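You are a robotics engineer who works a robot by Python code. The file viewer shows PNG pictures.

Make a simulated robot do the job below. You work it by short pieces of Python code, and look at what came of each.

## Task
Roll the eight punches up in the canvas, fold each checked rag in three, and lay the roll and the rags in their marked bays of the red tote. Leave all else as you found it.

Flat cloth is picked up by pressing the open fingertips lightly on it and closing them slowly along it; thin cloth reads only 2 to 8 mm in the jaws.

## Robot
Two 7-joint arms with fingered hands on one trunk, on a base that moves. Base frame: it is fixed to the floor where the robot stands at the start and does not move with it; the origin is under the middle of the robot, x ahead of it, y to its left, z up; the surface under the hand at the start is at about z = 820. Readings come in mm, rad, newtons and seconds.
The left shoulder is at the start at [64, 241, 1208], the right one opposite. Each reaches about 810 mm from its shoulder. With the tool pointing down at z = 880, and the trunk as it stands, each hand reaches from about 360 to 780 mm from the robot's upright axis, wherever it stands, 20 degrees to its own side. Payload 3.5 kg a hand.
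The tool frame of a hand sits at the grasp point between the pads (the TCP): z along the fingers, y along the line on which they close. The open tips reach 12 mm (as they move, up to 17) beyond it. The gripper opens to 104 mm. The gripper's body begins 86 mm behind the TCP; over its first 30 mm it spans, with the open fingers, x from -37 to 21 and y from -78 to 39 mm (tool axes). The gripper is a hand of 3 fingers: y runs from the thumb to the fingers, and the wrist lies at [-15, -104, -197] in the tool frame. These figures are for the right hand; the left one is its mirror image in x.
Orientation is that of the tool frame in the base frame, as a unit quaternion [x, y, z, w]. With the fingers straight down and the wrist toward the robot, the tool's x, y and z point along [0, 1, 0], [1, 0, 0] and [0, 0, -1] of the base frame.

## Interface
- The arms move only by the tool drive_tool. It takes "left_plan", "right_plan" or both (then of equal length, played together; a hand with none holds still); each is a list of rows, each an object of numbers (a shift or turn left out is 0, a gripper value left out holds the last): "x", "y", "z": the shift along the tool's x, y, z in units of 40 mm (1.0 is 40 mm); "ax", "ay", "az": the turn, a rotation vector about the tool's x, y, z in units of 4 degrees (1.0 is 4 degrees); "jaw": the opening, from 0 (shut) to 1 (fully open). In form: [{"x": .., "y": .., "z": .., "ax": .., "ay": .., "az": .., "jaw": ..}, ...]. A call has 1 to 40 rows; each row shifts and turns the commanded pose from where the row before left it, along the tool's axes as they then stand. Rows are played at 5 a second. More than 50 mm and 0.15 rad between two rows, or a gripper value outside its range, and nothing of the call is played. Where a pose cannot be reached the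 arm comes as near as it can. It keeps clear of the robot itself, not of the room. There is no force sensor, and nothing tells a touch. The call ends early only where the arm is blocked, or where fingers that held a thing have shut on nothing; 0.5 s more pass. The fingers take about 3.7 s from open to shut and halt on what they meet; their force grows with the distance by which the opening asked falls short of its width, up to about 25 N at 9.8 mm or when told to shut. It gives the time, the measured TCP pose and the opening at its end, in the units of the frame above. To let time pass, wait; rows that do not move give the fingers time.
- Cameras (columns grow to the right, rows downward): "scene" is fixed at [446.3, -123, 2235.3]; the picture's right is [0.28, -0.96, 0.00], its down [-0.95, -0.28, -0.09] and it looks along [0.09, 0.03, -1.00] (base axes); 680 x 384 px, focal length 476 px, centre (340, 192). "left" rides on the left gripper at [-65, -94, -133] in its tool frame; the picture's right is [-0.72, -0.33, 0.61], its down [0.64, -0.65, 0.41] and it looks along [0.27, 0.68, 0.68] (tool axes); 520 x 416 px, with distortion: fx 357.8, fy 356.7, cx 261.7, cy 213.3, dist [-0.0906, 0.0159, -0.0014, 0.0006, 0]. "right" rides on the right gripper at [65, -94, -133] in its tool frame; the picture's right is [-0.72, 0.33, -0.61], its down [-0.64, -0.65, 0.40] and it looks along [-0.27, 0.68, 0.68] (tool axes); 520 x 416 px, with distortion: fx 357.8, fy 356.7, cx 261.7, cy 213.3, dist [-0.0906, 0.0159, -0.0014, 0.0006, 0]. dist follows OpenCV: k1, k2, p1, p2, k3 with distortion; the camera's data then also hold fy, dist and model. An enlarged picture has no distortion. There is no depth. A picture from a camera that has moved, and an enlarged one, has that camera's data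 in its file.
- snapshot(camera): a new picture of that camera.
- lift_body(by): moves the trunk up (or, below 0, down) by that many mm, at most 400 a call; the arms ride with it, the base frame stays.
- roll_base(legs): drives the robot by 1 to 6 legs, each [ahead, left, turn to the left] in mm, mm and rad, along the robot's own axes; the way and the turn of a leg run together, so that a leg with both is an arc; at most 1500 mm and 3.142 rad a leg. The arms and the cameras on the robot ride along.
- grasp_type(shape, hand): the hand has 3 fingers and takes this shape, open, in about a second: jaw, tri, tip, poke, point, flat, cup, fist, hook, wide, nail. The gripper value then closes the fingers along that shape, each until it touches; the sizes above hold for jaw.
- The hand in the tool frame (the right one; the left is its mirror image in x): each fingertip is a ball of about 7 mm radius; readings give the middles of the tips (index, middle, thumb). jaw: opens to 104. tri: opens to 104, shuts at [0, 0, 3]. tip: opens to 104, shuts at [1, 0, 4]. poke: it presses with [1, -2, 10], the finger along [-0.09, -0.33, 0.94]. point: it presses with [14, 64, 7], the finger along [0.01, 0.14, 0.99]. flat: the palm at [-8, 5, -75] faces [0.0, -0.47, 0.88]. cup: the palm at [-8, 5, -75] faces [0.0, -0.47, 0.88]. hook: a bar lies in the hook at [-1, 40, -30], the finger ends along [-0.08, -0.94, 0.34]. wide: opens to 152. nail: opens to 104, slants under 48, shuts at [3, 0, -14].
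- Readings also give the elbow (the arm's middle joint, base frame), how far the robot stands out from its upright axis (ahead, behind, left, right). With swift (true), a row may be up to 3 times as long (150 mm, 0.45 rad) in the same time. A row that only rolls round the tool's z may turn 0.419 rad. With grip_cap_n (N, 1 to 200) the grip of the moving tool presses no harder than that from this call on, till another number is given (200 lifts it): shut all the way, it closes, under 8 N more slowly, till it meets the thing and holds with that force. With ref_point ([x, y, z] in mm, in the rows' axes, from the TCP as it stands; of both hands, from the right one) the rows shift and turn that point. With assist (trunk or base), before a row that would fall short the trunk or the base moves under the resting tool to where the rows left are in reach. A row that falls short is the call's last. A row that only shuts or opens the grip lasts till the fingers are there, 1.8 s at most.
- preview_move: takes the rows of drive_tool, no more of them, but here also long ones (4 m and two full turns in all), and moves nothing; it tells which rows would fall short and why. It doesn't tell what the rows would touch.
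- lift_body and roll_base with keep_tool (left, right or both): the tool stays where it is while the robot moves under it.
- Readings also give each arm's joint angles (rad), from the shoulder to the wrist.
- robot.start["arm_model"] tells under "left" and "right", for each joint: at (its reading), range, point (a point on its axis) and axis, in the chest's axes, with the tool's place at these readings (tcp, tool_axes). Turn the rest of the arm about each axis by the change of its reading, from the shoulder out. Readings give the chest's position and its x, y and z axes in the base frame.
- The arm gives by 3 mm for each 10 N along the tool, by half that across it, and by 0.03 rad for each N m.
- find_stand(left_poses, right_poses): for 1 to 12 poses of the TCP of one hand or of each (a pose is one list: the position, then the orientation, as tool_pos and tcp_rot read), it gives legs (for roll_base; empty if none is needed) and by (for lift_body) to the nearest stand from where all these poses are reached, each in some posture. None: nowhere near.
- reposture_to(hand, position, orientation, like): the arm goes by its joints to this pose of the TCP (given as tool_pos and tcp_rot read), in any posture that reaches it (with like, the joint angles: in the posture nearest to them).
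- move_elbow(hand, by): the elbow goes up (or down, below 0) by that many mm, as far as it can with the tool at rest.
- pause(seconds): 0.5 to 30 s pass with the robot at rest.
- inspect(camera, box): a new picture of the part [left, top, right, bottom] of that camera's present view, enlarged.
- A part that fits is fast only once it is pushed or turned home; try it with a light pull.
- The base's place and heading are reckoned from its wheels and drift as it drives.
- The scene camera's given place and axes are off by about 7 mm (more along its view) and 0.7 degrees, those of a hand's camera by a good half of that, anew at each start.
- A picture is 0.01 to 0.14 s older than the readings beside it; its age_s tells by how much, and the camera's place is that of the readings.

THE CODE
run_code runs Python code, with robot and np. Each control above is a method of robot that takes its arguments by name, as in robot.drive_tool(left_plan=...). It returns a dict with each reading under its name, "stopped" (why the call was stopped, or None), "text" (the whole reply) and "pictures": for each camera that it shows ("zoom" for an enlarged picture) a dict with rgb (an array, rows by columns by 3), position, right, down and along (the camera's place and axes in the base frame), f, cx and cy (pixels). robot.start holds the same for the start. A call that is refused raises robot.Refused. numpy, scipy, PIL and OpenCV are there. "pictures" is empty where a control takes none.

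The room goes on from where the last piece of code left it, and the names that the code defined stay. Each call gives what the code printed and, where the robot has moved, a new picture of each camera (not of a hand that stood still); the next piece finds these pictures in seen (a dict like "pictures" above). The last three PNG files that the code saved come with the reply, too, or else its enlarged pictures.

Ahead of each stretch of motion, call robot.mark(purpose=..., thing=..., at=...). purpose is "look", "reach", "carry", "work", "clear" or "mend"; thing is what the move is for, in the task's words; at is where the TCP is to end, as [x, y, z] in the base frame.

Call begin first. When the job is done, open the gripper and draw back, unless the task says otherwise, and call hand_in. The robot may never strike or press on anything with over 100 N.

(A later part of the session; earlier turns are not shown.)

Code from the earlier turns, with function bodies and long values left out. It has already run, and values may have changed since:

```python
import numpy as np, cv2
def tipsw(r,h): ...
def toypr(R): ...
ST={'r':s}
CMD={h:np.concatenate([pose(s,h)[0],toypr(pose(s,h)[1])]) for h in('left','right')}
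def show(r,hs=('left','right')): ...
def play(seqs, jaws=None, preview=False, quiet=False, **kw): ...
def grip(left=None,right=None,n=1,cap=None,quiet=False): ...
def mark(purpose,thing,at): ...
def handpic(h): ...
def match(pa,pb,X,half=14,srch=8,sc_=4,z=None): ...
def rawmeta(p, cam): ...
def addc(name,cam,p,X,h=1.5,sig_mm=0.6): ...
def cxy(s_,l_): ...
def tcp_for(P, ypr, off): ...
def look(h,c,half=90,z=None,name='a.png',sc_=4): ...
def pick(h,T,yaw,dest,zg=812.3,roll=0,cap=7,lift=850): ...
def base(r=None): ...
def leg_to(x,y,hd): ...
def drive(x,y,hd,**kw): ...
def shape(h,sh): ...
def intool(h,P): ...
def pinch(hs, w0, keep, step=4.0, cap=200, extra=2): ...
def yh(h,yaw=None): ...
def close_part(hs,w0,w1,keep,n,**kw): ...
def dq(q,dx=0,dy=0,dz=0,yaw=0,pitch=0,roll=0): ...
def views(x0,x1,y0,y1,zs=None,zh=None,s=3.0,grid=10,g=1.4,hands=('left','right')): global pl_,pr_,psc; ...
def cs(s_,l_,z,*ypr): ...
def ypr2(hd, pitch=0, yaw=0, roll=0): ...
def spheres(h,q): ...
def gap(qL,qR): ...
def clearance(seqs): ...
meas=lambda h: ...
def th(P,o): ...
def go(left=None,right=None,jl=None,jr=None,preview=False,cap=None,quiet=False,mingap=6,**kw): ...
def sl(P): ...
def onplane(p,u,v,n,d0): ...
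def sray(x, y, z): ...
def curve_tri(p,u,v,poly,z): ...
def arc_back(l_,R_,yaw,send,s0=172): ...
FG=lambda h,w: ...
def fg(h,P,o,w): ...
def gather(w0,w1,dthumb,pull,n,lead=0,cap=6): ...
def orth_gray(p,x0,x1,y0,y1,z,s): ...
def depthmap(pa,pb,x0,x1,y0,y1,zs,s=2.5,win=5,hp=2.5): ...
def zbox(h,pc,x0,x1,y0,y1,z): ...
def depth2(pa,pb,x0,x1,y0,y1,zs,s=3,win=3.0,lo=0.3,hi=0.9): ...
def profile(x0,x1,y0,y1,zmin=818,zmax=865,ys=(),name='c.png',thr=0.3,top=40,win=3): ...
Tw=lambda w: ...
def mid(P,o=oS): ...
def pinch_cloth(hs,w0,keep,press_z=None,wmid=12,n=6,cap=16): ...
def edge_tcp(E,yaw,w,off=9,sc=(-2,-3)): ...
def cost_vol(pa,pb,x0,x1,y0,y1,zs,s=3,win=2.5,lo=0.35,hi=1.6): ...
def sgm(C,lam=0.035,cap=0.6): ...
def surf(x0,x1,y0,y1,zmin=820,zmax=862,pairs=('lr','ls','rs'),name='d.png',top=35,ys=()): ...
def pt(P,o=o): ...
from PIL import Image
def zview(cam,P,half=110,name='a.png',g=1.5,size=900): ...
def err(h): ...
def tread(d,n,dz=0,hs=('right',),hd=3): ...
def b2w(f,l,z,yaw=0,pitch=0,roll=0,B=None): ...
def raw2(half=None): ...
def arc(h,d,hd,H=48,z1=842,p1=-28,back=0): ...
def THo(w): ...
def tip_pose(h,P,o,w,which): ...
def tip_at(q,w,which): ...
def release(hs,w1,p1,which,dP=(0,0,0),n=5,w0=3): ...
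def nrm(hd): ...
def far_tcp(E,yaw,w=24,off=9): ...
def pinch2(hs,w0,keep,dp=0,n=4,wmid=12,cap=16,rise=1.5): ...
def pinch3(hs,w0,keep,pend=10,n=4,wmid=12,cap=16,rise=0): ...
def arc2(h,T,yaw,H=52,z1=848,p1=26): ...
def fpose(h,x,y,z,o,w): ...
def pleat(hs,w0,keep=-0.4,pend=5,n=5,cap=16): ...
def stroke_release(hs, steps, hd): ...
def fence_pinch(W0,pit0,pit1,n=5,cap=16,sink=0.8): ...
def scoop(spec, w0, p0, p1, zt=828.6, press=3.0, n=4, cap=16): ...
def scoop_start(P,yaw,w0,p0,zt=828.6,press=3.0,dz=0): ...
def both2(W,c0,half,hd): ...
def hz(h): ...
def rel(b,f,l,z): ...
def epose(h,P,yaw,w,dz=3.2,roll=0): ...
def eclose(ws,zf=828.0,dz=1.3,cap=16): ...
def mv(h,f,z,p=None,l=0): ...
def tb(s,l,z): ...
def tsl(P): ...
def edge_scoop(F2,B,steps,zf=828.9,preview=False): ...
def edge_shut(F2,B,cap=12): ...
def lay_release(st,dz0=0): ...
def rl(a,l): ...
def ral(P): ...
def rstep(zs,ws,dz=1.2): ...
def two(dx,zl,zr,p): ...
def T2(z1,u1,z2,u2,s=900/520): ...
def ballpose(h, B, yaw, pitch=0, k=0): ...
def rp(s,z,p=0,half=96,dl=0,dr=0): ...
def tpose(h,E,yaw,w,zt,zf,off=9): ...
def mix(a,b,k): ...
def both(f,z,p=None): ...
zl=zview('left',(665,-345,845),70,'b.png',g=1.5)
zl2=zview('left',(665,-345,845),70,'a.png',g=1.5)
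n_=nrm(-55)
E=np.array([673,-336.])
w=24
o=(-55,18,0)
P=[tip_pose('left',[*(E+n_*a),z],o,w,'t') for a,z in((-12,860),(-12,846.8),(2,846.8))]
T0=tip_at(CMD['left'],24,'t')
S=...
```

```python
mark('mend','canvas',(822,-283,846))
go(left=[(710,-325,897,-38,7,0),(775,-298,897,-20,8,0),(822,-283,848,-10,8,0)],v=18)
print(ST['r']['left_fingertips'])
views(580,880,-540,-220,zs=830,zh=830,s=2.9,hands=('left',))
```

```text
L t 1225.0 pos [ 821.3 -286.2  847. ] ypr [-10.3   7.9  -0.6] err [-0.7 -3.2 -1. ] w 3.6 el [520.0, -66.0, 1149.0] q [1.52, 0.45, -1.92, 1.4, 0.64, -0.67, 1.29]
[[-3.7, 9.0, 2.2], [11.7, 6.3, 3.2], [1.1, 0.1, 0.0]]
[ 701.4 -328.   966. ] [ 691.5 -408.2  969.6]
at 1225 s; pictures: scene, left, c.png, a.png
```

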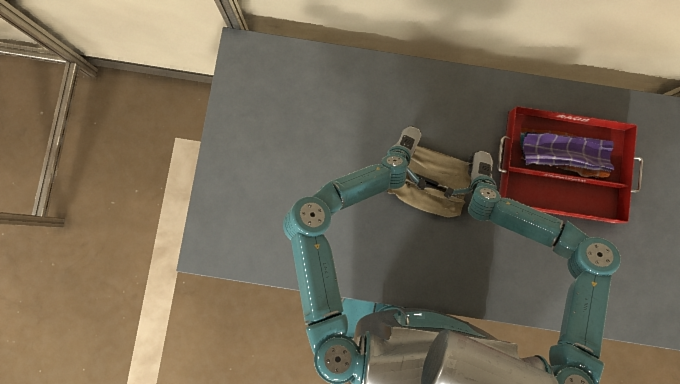

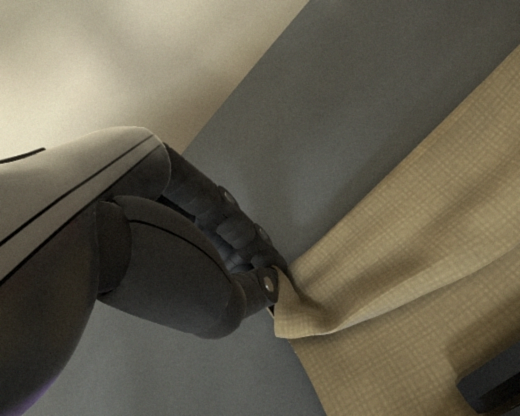

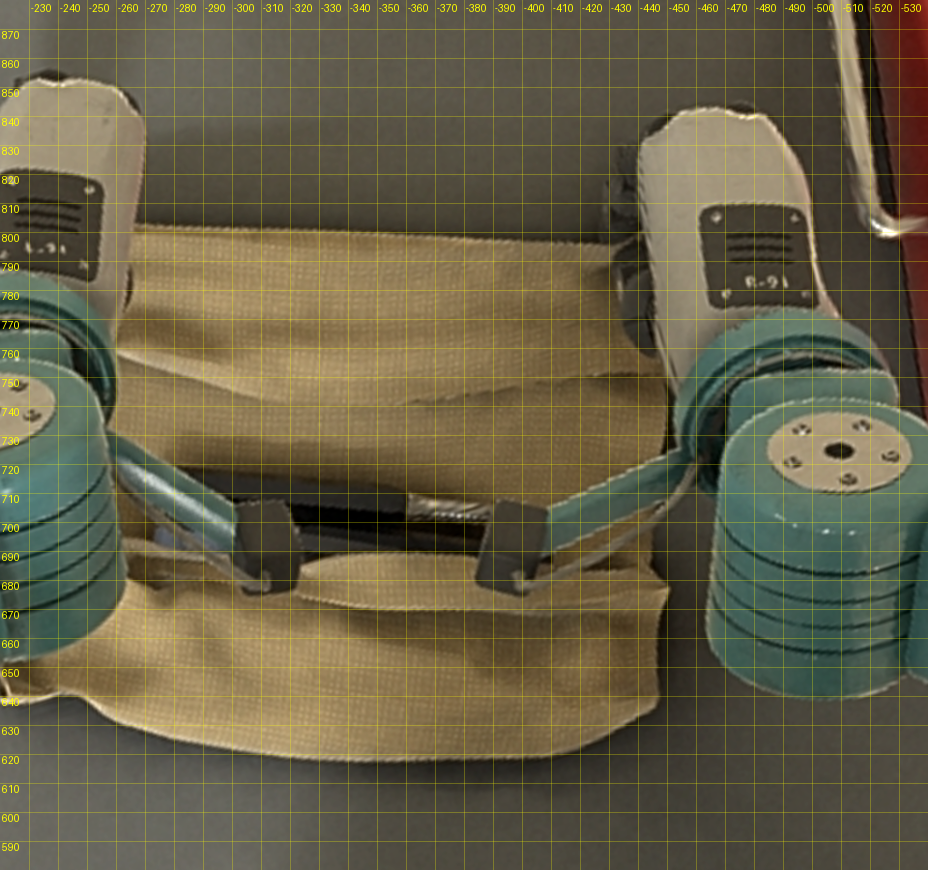

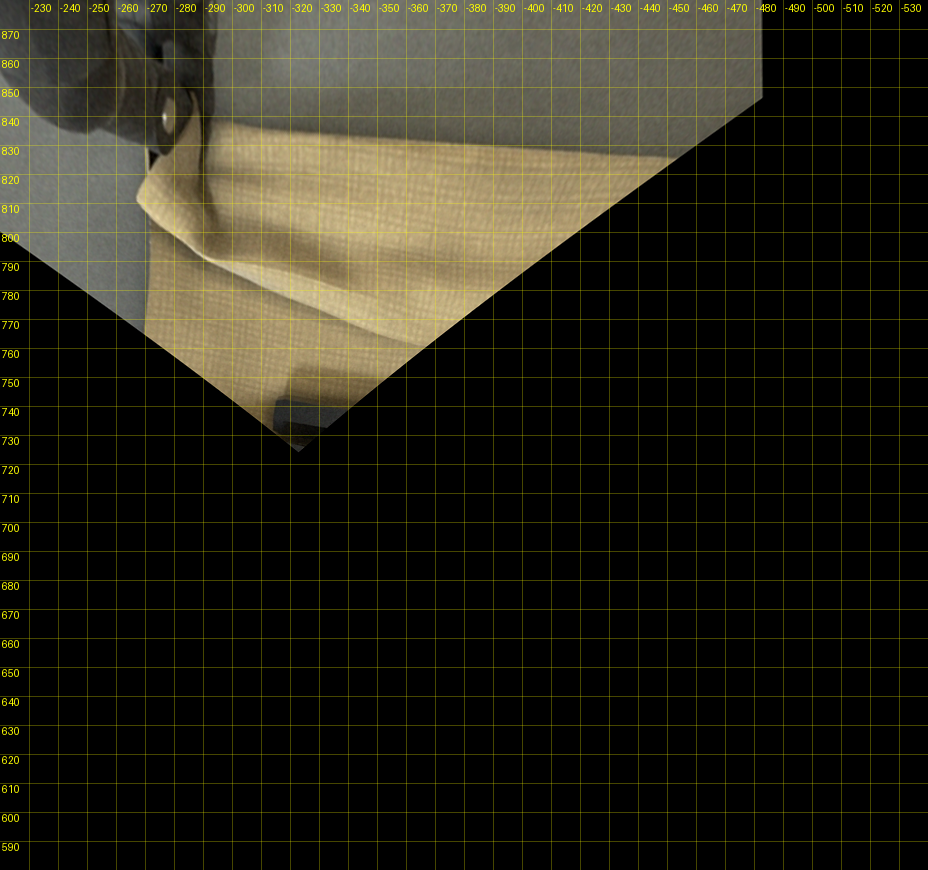

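```python
mark('mend','canvas',(885,-305,835))
go(left=[dq(CMD['left'],0,-8,-6)],right=[dq(CMD['right'],2,0,-6)],v=5,quiet=True)
grip(left=24,right=24,n=2,quiet=True)
go(left=[dq(CMD['left'],-2,6,30),(762,-296,868,-8,0,0)],right=[dq(CMD['right'],-2,0,30),(735,-478,868,-2,0,0)],jl={4:4},jr={4:4},v=16)
views(660,900,-540,-240,zs=830,zh=830,s=3.0)
```

```text
L t 1229.3 pos [ 761.9 -294.4  867.3] ypr [-7.9 -0.1 -0.1] err [-0.1  1.6 -0.7] w 5.2 el [517.0, -52.0, 1175.0] q [1.61, 0.5, -1.93, 1.65, 0.78, -0.89, 1.32]
R t 1229.3 pos [ 735.6 -478.6  867.9] ypr [-2.3  0.2  0. ] err [ 0.6 -0.6 -0.1] w 9.0 el [577.0, -757.0, 1129.0] q [1.43, 0.44, -1.72, 1.78, 0.61, -1.37, 1.65]
[ 661.1 -344.6 1000.1] [ 640.  -407.6 1004.6]
at 1229 s; pictures: scene, right, left, c.png, a.png, b.png
```

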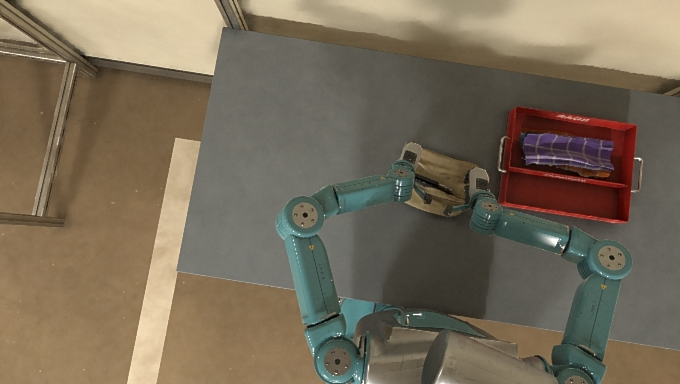

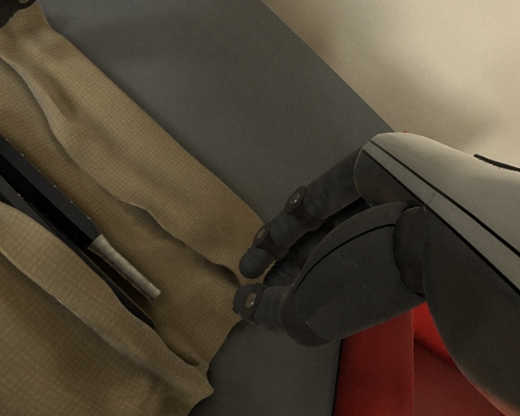

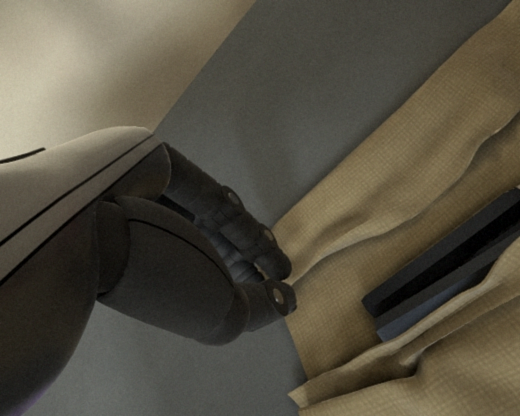

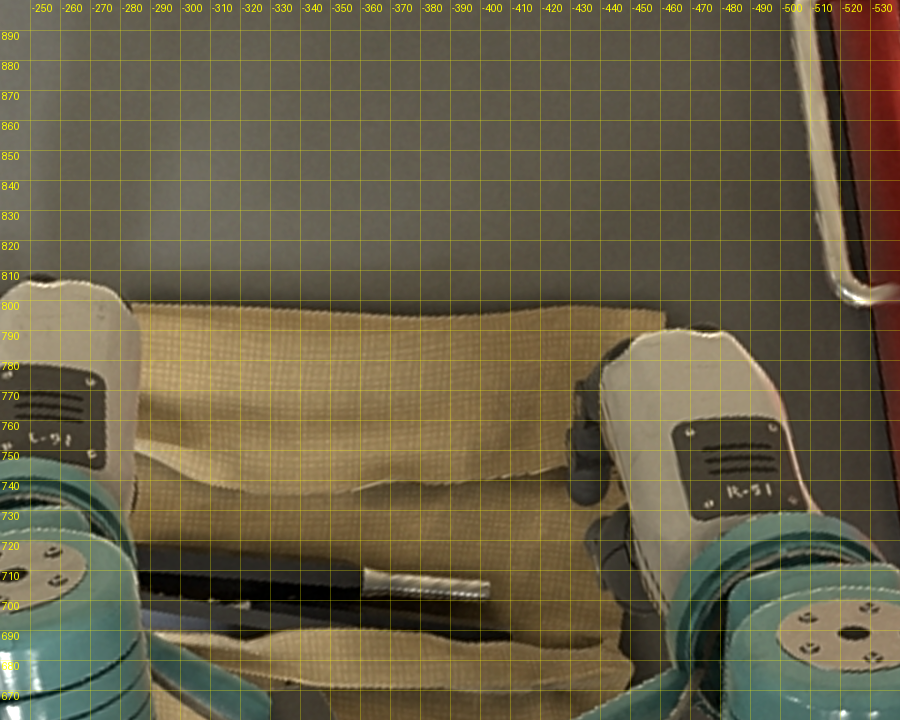

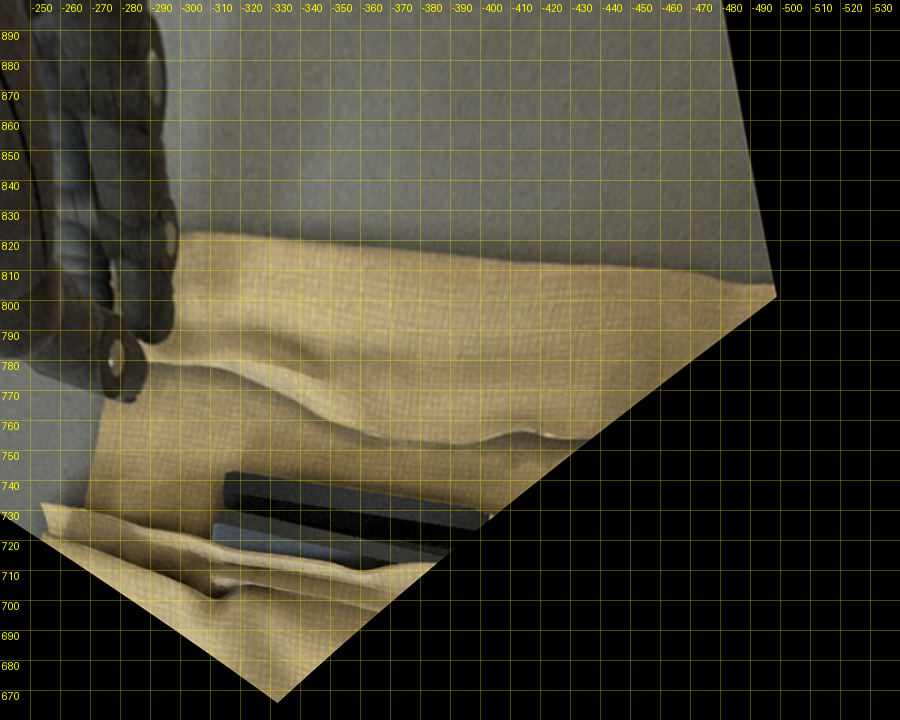

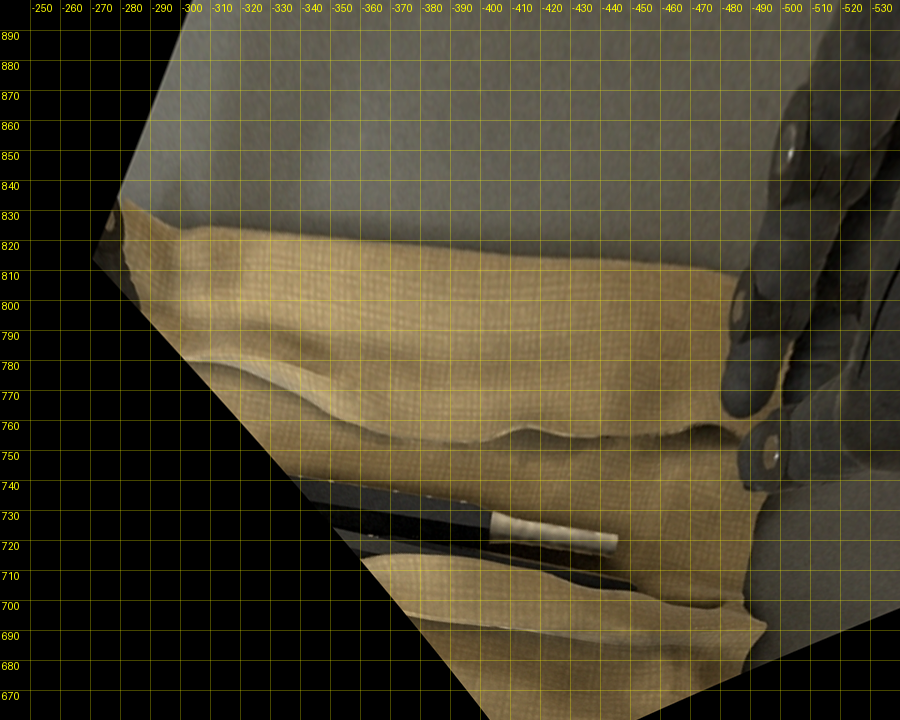

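```python
go(left=[(756,-299,842),(760,-300,835),(885,-314,835)],right=[(733,-472,842),(737,-472,834),(866,-486,834)],v=13,v0=5,v1=10,blend=4,quiet=True)
go(left=[(892,-313,850),(860,-300,880),(735,-272,895,-8,0,0)],right=[(873,-486,850),(840,-484,880),(705,-478,895,-2,0,0)],v=28,v0=10,jl={3:28},jr={3:28})
views(600,900,-540,-220,zs=832,zh=835,s=3.0)
```

```text
L t 1234.7 pos [ 735.7 -270.4  894.3] ypr [-7.9  0.  -0.2] err [ 0.7  1.6 -0.7] w 27.6 el [499.0, -20.0, 1197.0] q [1.7, 0.63, -1.96, 1.83, 0.79, -0.93, 1.34]
R t 1234.7 pos [ 706.2 -479.   894.8] ypr [-2.1 -0.   0. ] err [ 1.2 -1.  -0.2] w 28.4 el [579.0, -764.0, 1147.0] q [1.49, 0.47, -1.74, 1.94, 0.66, -1.47, 1.72]
[ 634.9 -320.8 1027. ] [ 610.8 -408.  1031.7]
at 1235 s; pictures: scene, right, left, c.png, a.png, b.png
```

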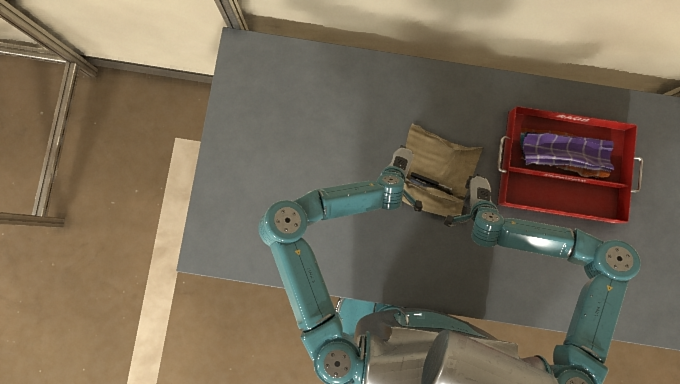

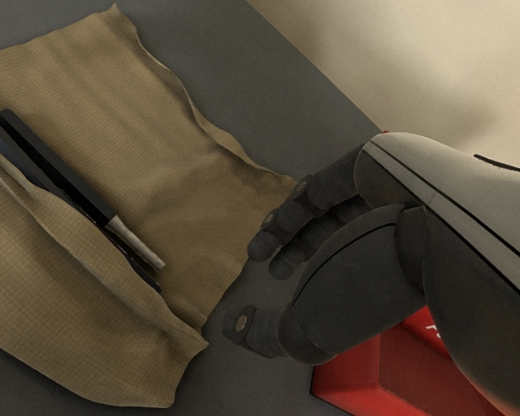

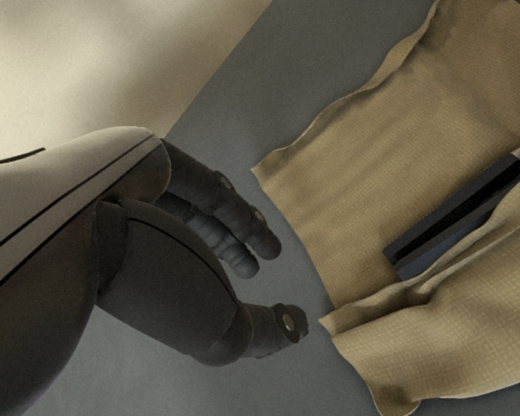

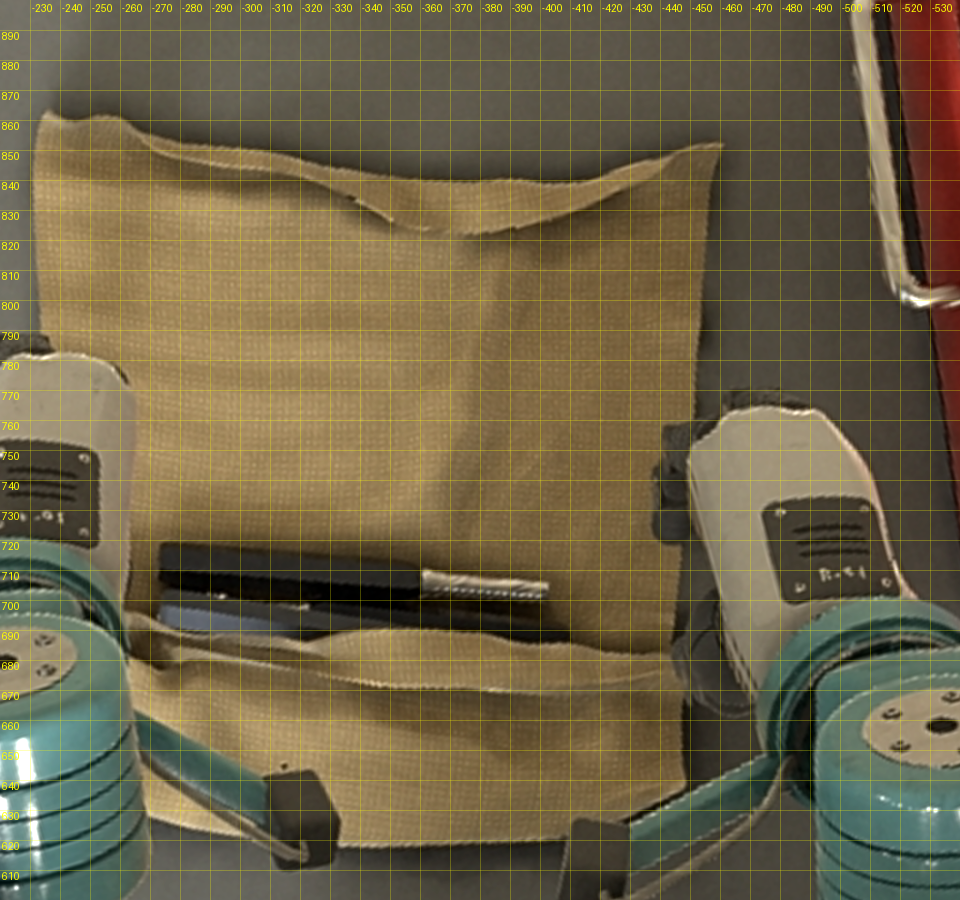

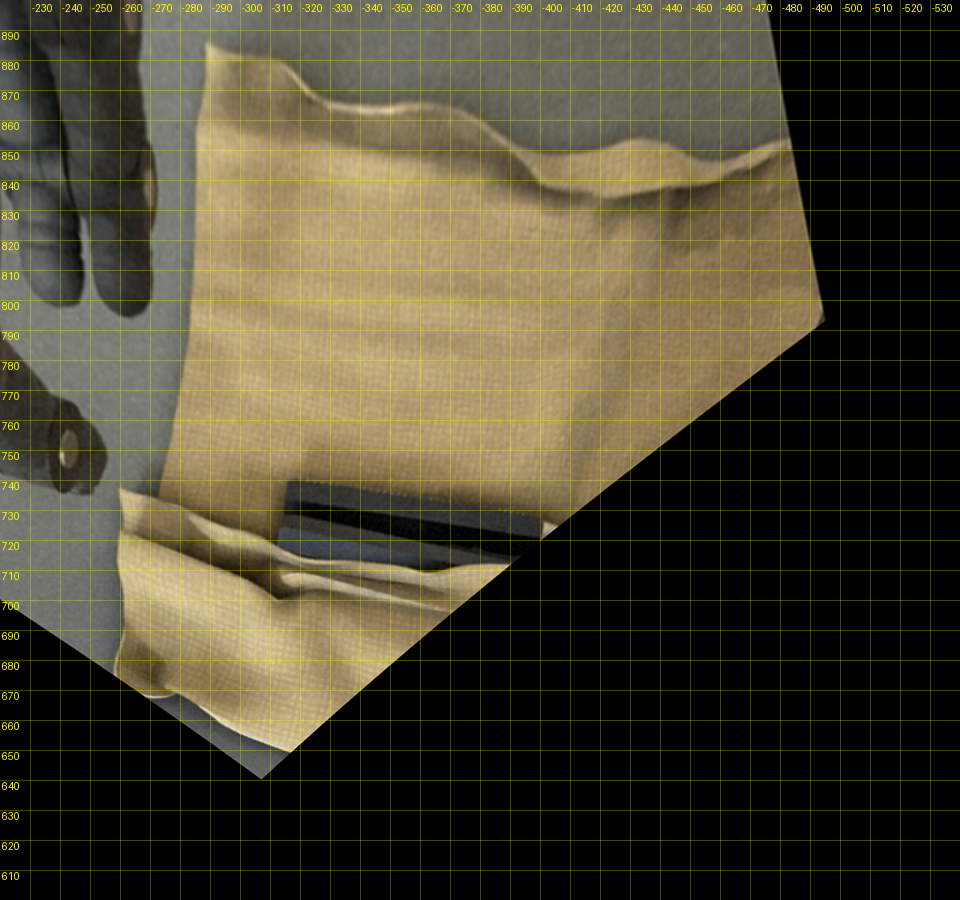

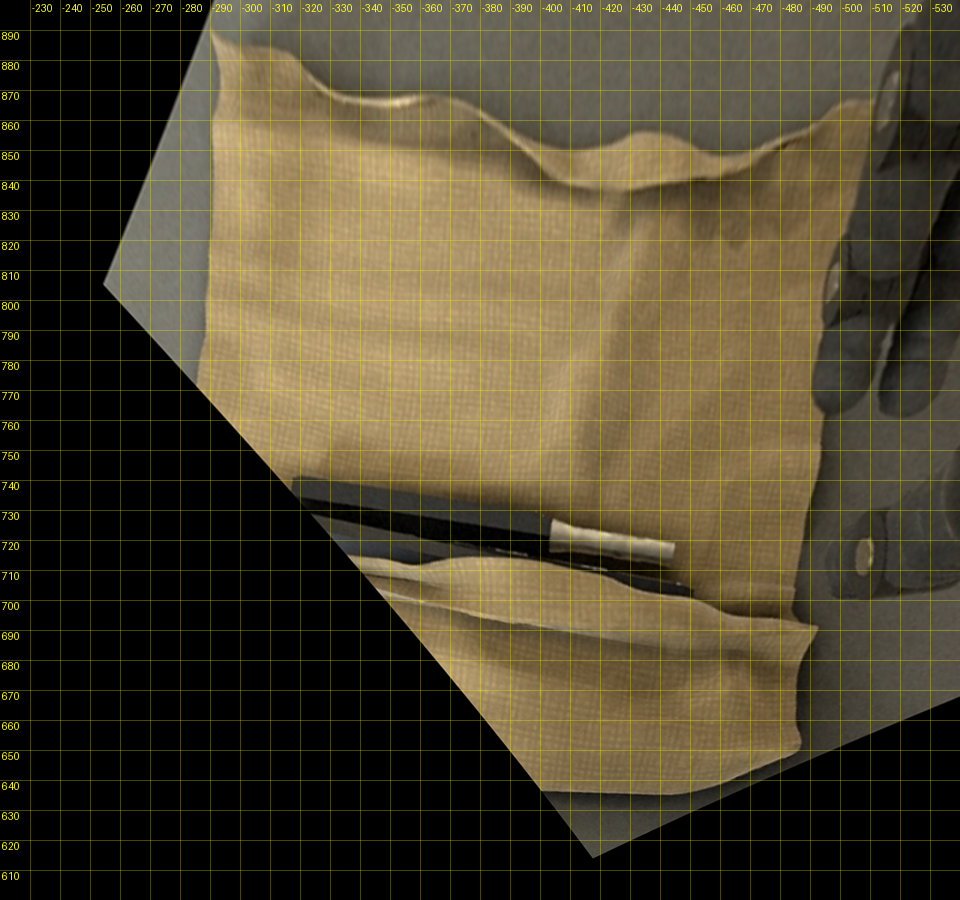

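```python
n_=nrm(-8); Pf=np.array([745,-373.])+n_*25
def pp(w,zf=827.8,zt=830.8):
    pit=np.degrees(np.arcsin((zf-zt+1.3)/(w+15.))); return fpose('right',*Pf,zf,(-8,pit,0),w)
q0=pp(10); qLw=(742,-225,900,-25,0,0)
print(np.round(q0,1),np.round(pp(40),1),gap(np.array(qLw,float),q0),gap(np.array(qLw,float),pp(40)))
mark('mend','punches',q0[:3])
go(left=[(742,-228,900,-24,0,0),qLw,qLw],right=[dq(q0,0,-10,45),dq(q0,0,0,14),q0],jr=10,v=18,v1=2.5,blend=12,quiet=True)
print(np.round(tipsw(ST['r'],'right'),1).tolist(),np.round(err('right'),1))
zview('right',ST['r']['right_tool_pos'],110,'b.png',g=1.8,size=700);
```

```text
[ 758.1 -374.8  832.1   -8.    -3.9    0. ] [ 743.1 -372.7  832.1   -8.    -1.8    0. ] (np.float64(49.4), (np.int64(4), np.int64(0))) (np.float64(47.7), (np.int64(0), np.int64(0)))
[[772.9, -371.7, 829.0], [770.6, -387.7, 830.1], [747.0, -373.8, 831.3]] [ 1.9 -0.7  1.6]
right [np.float64(148.1811966044852), np.float64(196.1291884284202), np.float64(368.1811966044852), np.float64(372.1291884284202)] (417, 520, 3) 1.3461538461538463
at 1237 s; pictures: scene, right, left, b.png
```

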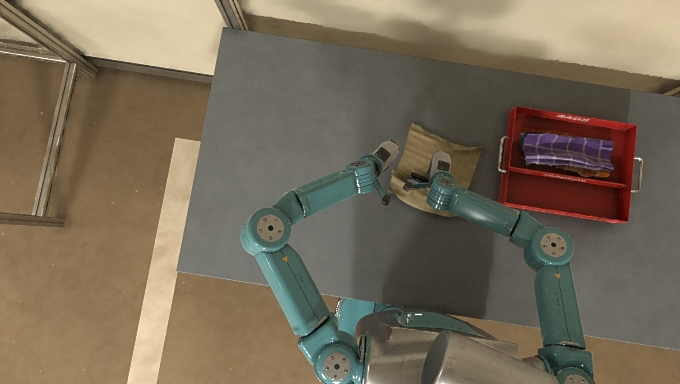

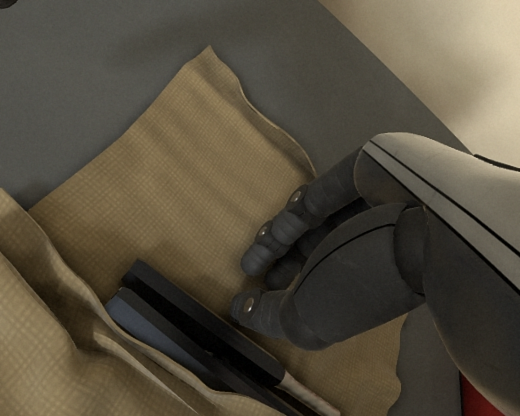

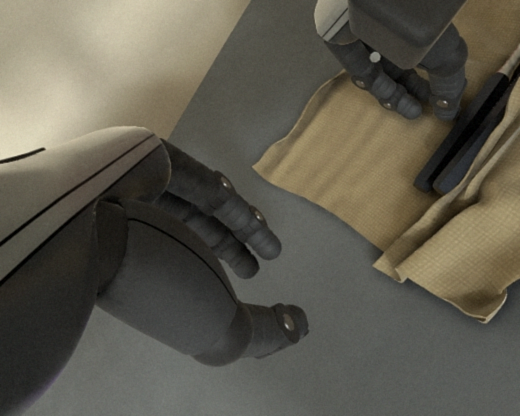

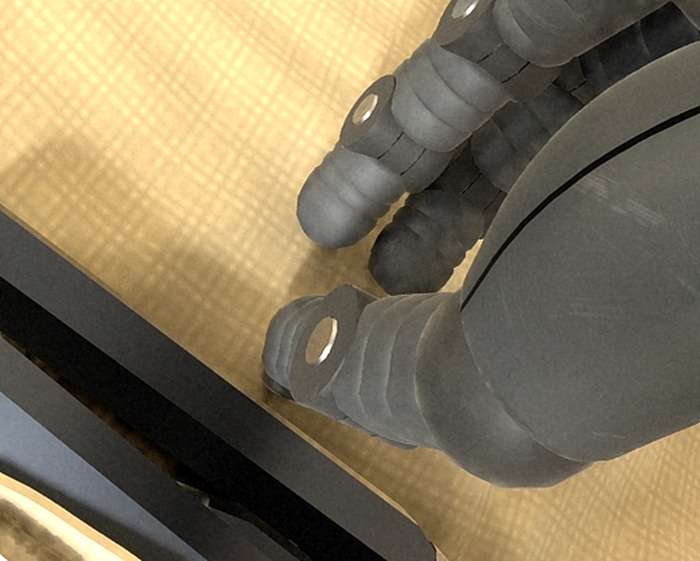

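```python
ws=np.linspace(10,42,9)[1:]
play({'right':np.array([pp(w_) for w_ in ws])},{'right':{k:w_ for k,w_ in enumerate(ws)}})
print(np.round(tipsw(ST['r'],'right'),1).tolist(),np.round(err('right'),1))
views(580,900,-540,-220,zs=832,zh=835,s=2.9,hands=('left','right'))
```

```text
R t 1239.1 pos [ 743.6 -372.5  834.1] ypr [-7.9 -1.5 -0.1] err [1.5 0.1 2. ] w 47.6 el [578.0, -636.0, 1107.0] q [1.37, 0.04, -1.73, 1.32, 0.66, -1.38, 1.7]
[[776.6, -371.1, 829.2], [770.9, -387.2, 829.6], [711.0, -368.1, 831.1]] [1.5 0.1 2. ]
[ 631.  -241.7 1031.6] [ 659.4 -292.9  973.5]
at 1239 s; pictures: scene, right, c.png, a.png, b.png
```

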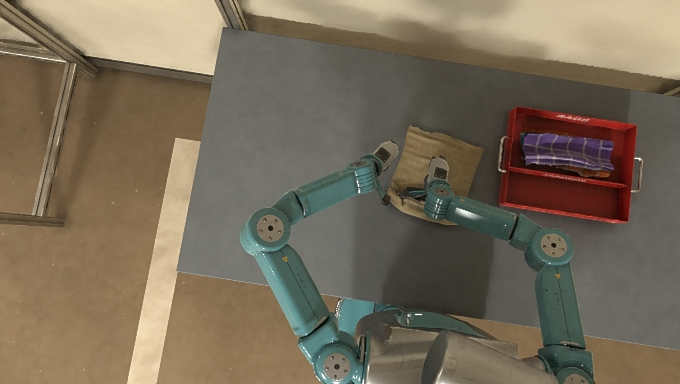

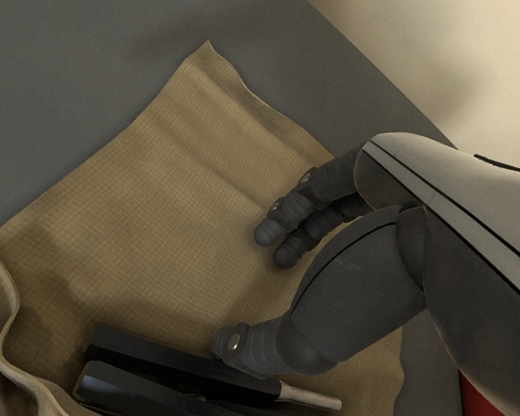

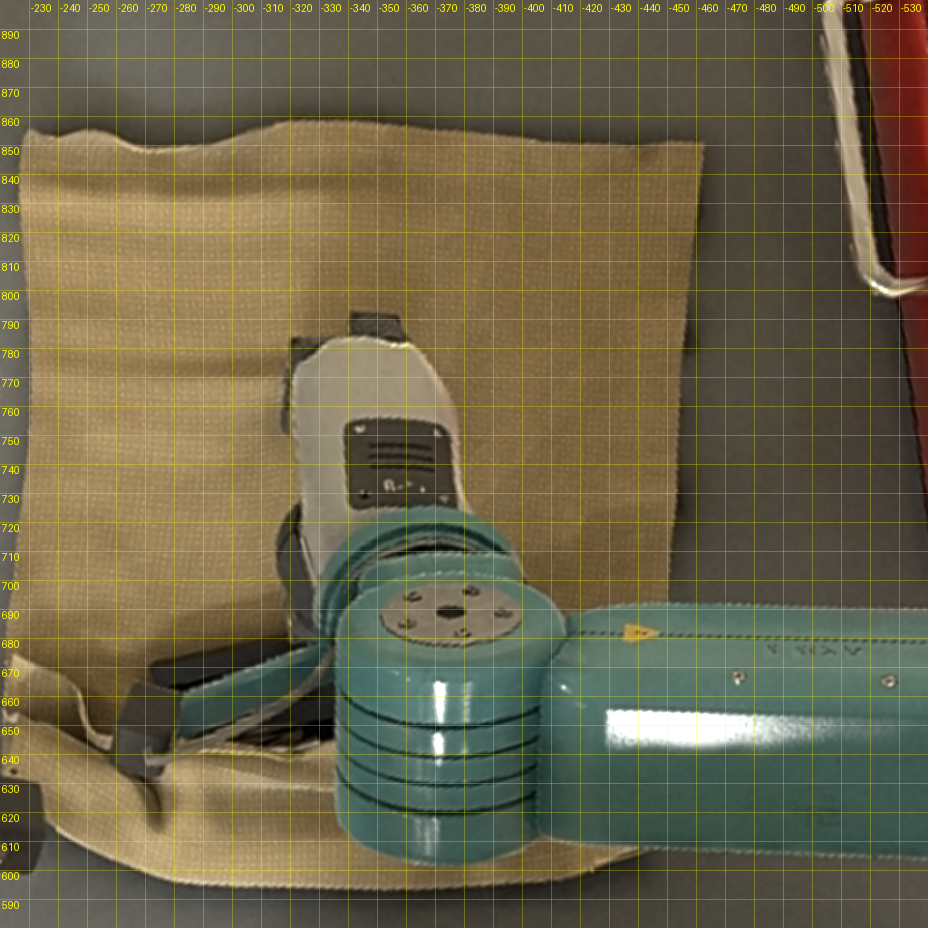

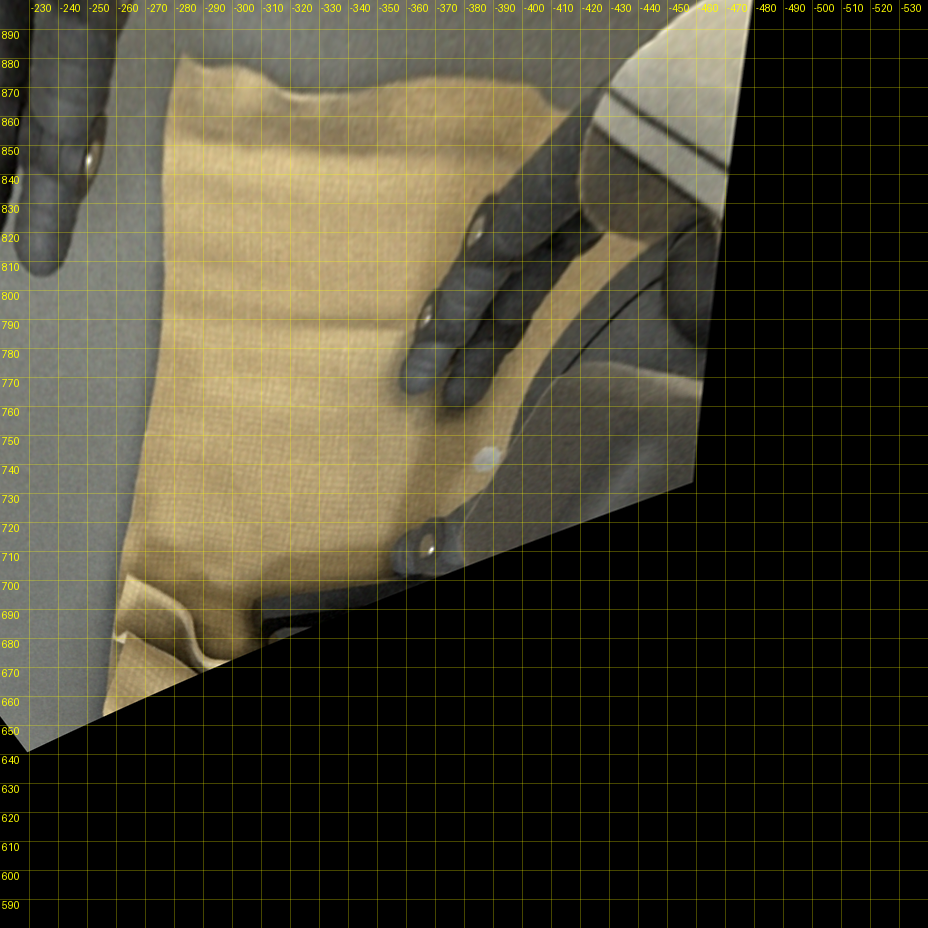

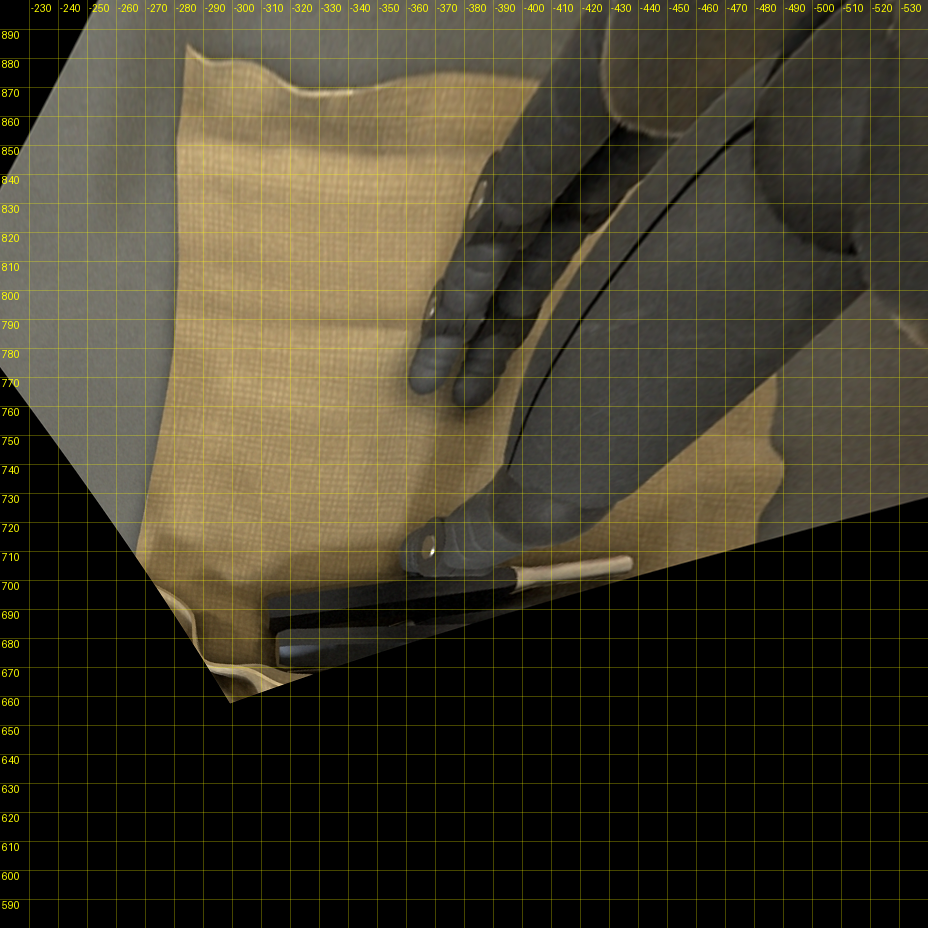

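```python
mark('reach','canvas near edge',(675,-470,885))
go(left=[(725,-235,898,-20,0,0),(700,-262,892,-12,0,0),(682,-272,888,-10,0,0)],right=[dq(CMD['right'],2,0,28),(715,-440,888,-4,0,0),(678,-468,888,0,0,0)],jr={2:30},v=20)
views(580,780,-530,-220,zs=832,zh=835,s=3.1)
```

```text
L t 1241.5 pos [ 682.2 -270.3  886.8] ypr [-9.9  0.2  0. ] err [ 0.2  1.7 -1.2] w 27.6 el [480.0, 2.0, 1187.0] q [1.65, 0.72, -1.96, 2.04, 0.65, -1.01, 1.42]
R t 1241.5 pos [ 679.  -468.6  887.8] ypr [ 0.  -0.2  0.1] err [ 1.  -0.6 -0.2] w 29.4 el [579.0, -758.0, 1141.0] q [1.48, 0.45, -1.76, 2.0, 0.63, -1.5, 1.76]
[ 579.2 -316.9 1019.1] [ 581.9 -401.5 1025.4]
at 1241 s; pictures: scene, right, left, c.png, a.png, b.png
```

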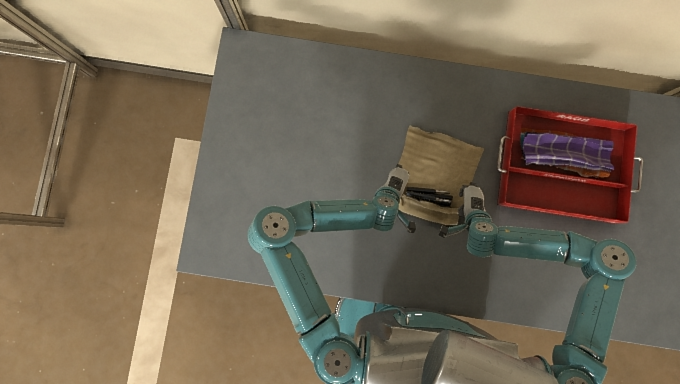

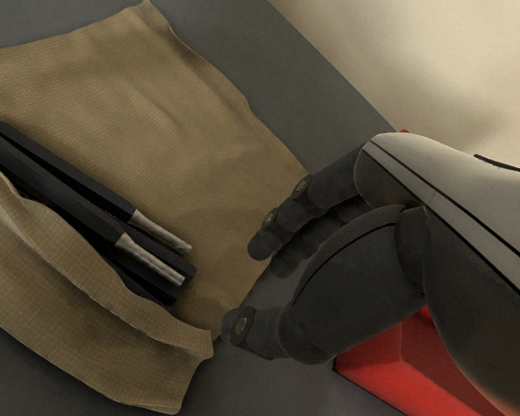

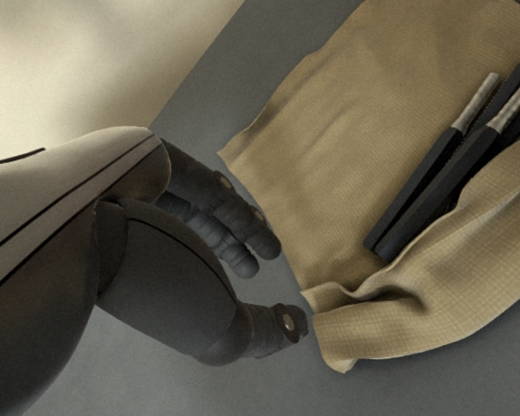

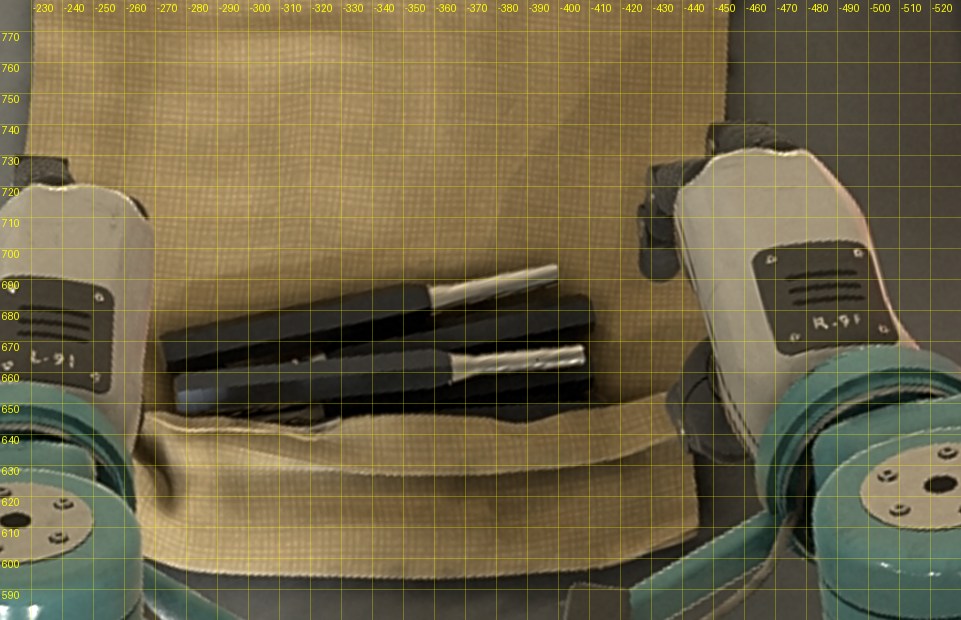

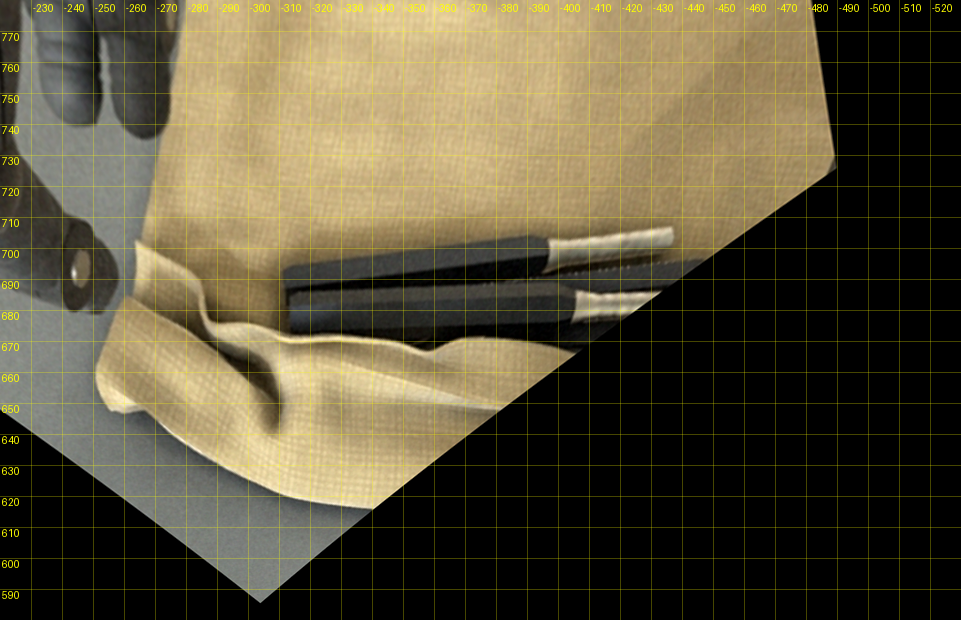

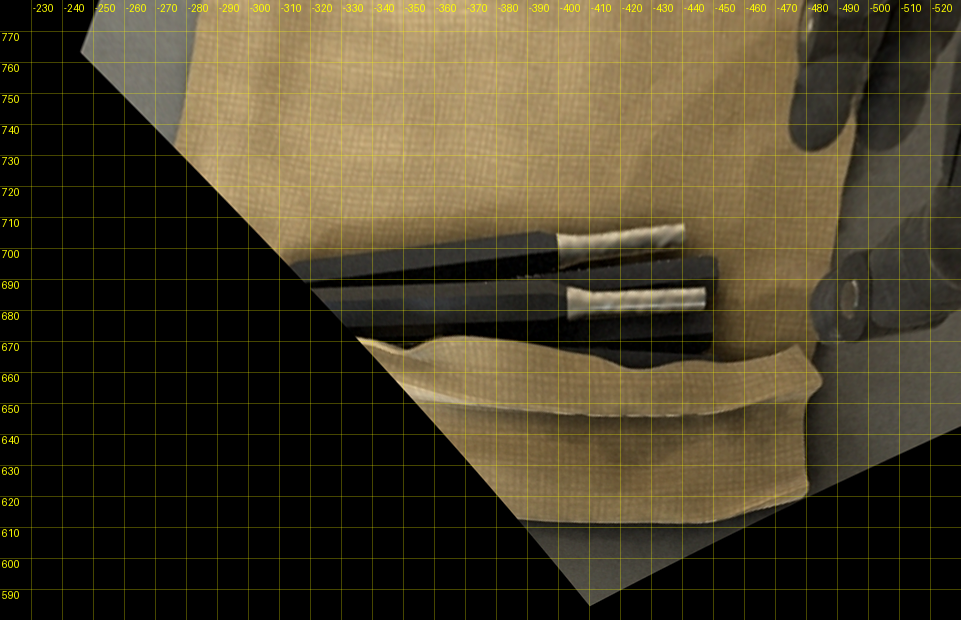

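```python
zl=zview('left',(680,-275,838),60,'c.png',g=1.5); zr=zview('right',(655,-468,840),60,'c.png',g=1.9)
A=[Image.fromarray(np.clip(z['rgb']*g,0,255).astype('uint8')) for z,g in((zl,1.5),(zr,1.9))]
go(left=[(684,-284,868,-14,-4,0)],right=[(660,-466,870,0,-4,0)],v=10,quiet=True)
zl2=zview('left',(680,-275,838),60,'c.png',g=1.5); zr2=zview('right',(655,-468,840),60,'c.png',g=1.9)
B=[Image.fromarray(np.clip(z['rgb']*g,0,255).astype('uint8')) for z,g in((zl2,1.5),(zr2,1.9))]
for i,nm in enumerate(('a.png','b.png')):
    im=Image.new('RGB',(1040,417)); im.paste(A[i],(0,0)); im.paste(B[i],(520,0)); im.resize((1560,625),Image.LANCZOS).save(nm)
```

```text
left [np.float64(270.19852589587913), np.float64(254.7165561829985), np.float64(390.19852589587913), np.float64(350.7165561829985)] (417, 520, 3) 1.7307692307692308
right [np.float64(131.39419538515526), np.float64(293.06612719992285), np.float64(251.39419538515526), np.float64(389.06612719992285)] (417, 520, 3) 1.7307692307692308
left [np.float64(239.61832139602024), np.float64(262.1922565737345), np.float64(359.61832139602024), np.float64(358.1922565737345)] (417, 520, 3) 1.7307692307692308
right [np.float64(165.56636839801195), np.float64(257.7912278479831), np.float64(285.56636839801195), np.float64(353.7912278479831)] (417, 520, 3) 1.7307692307692308
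at 1243 s; pictures: scene, right, left, c.png, a.png, b.png
```

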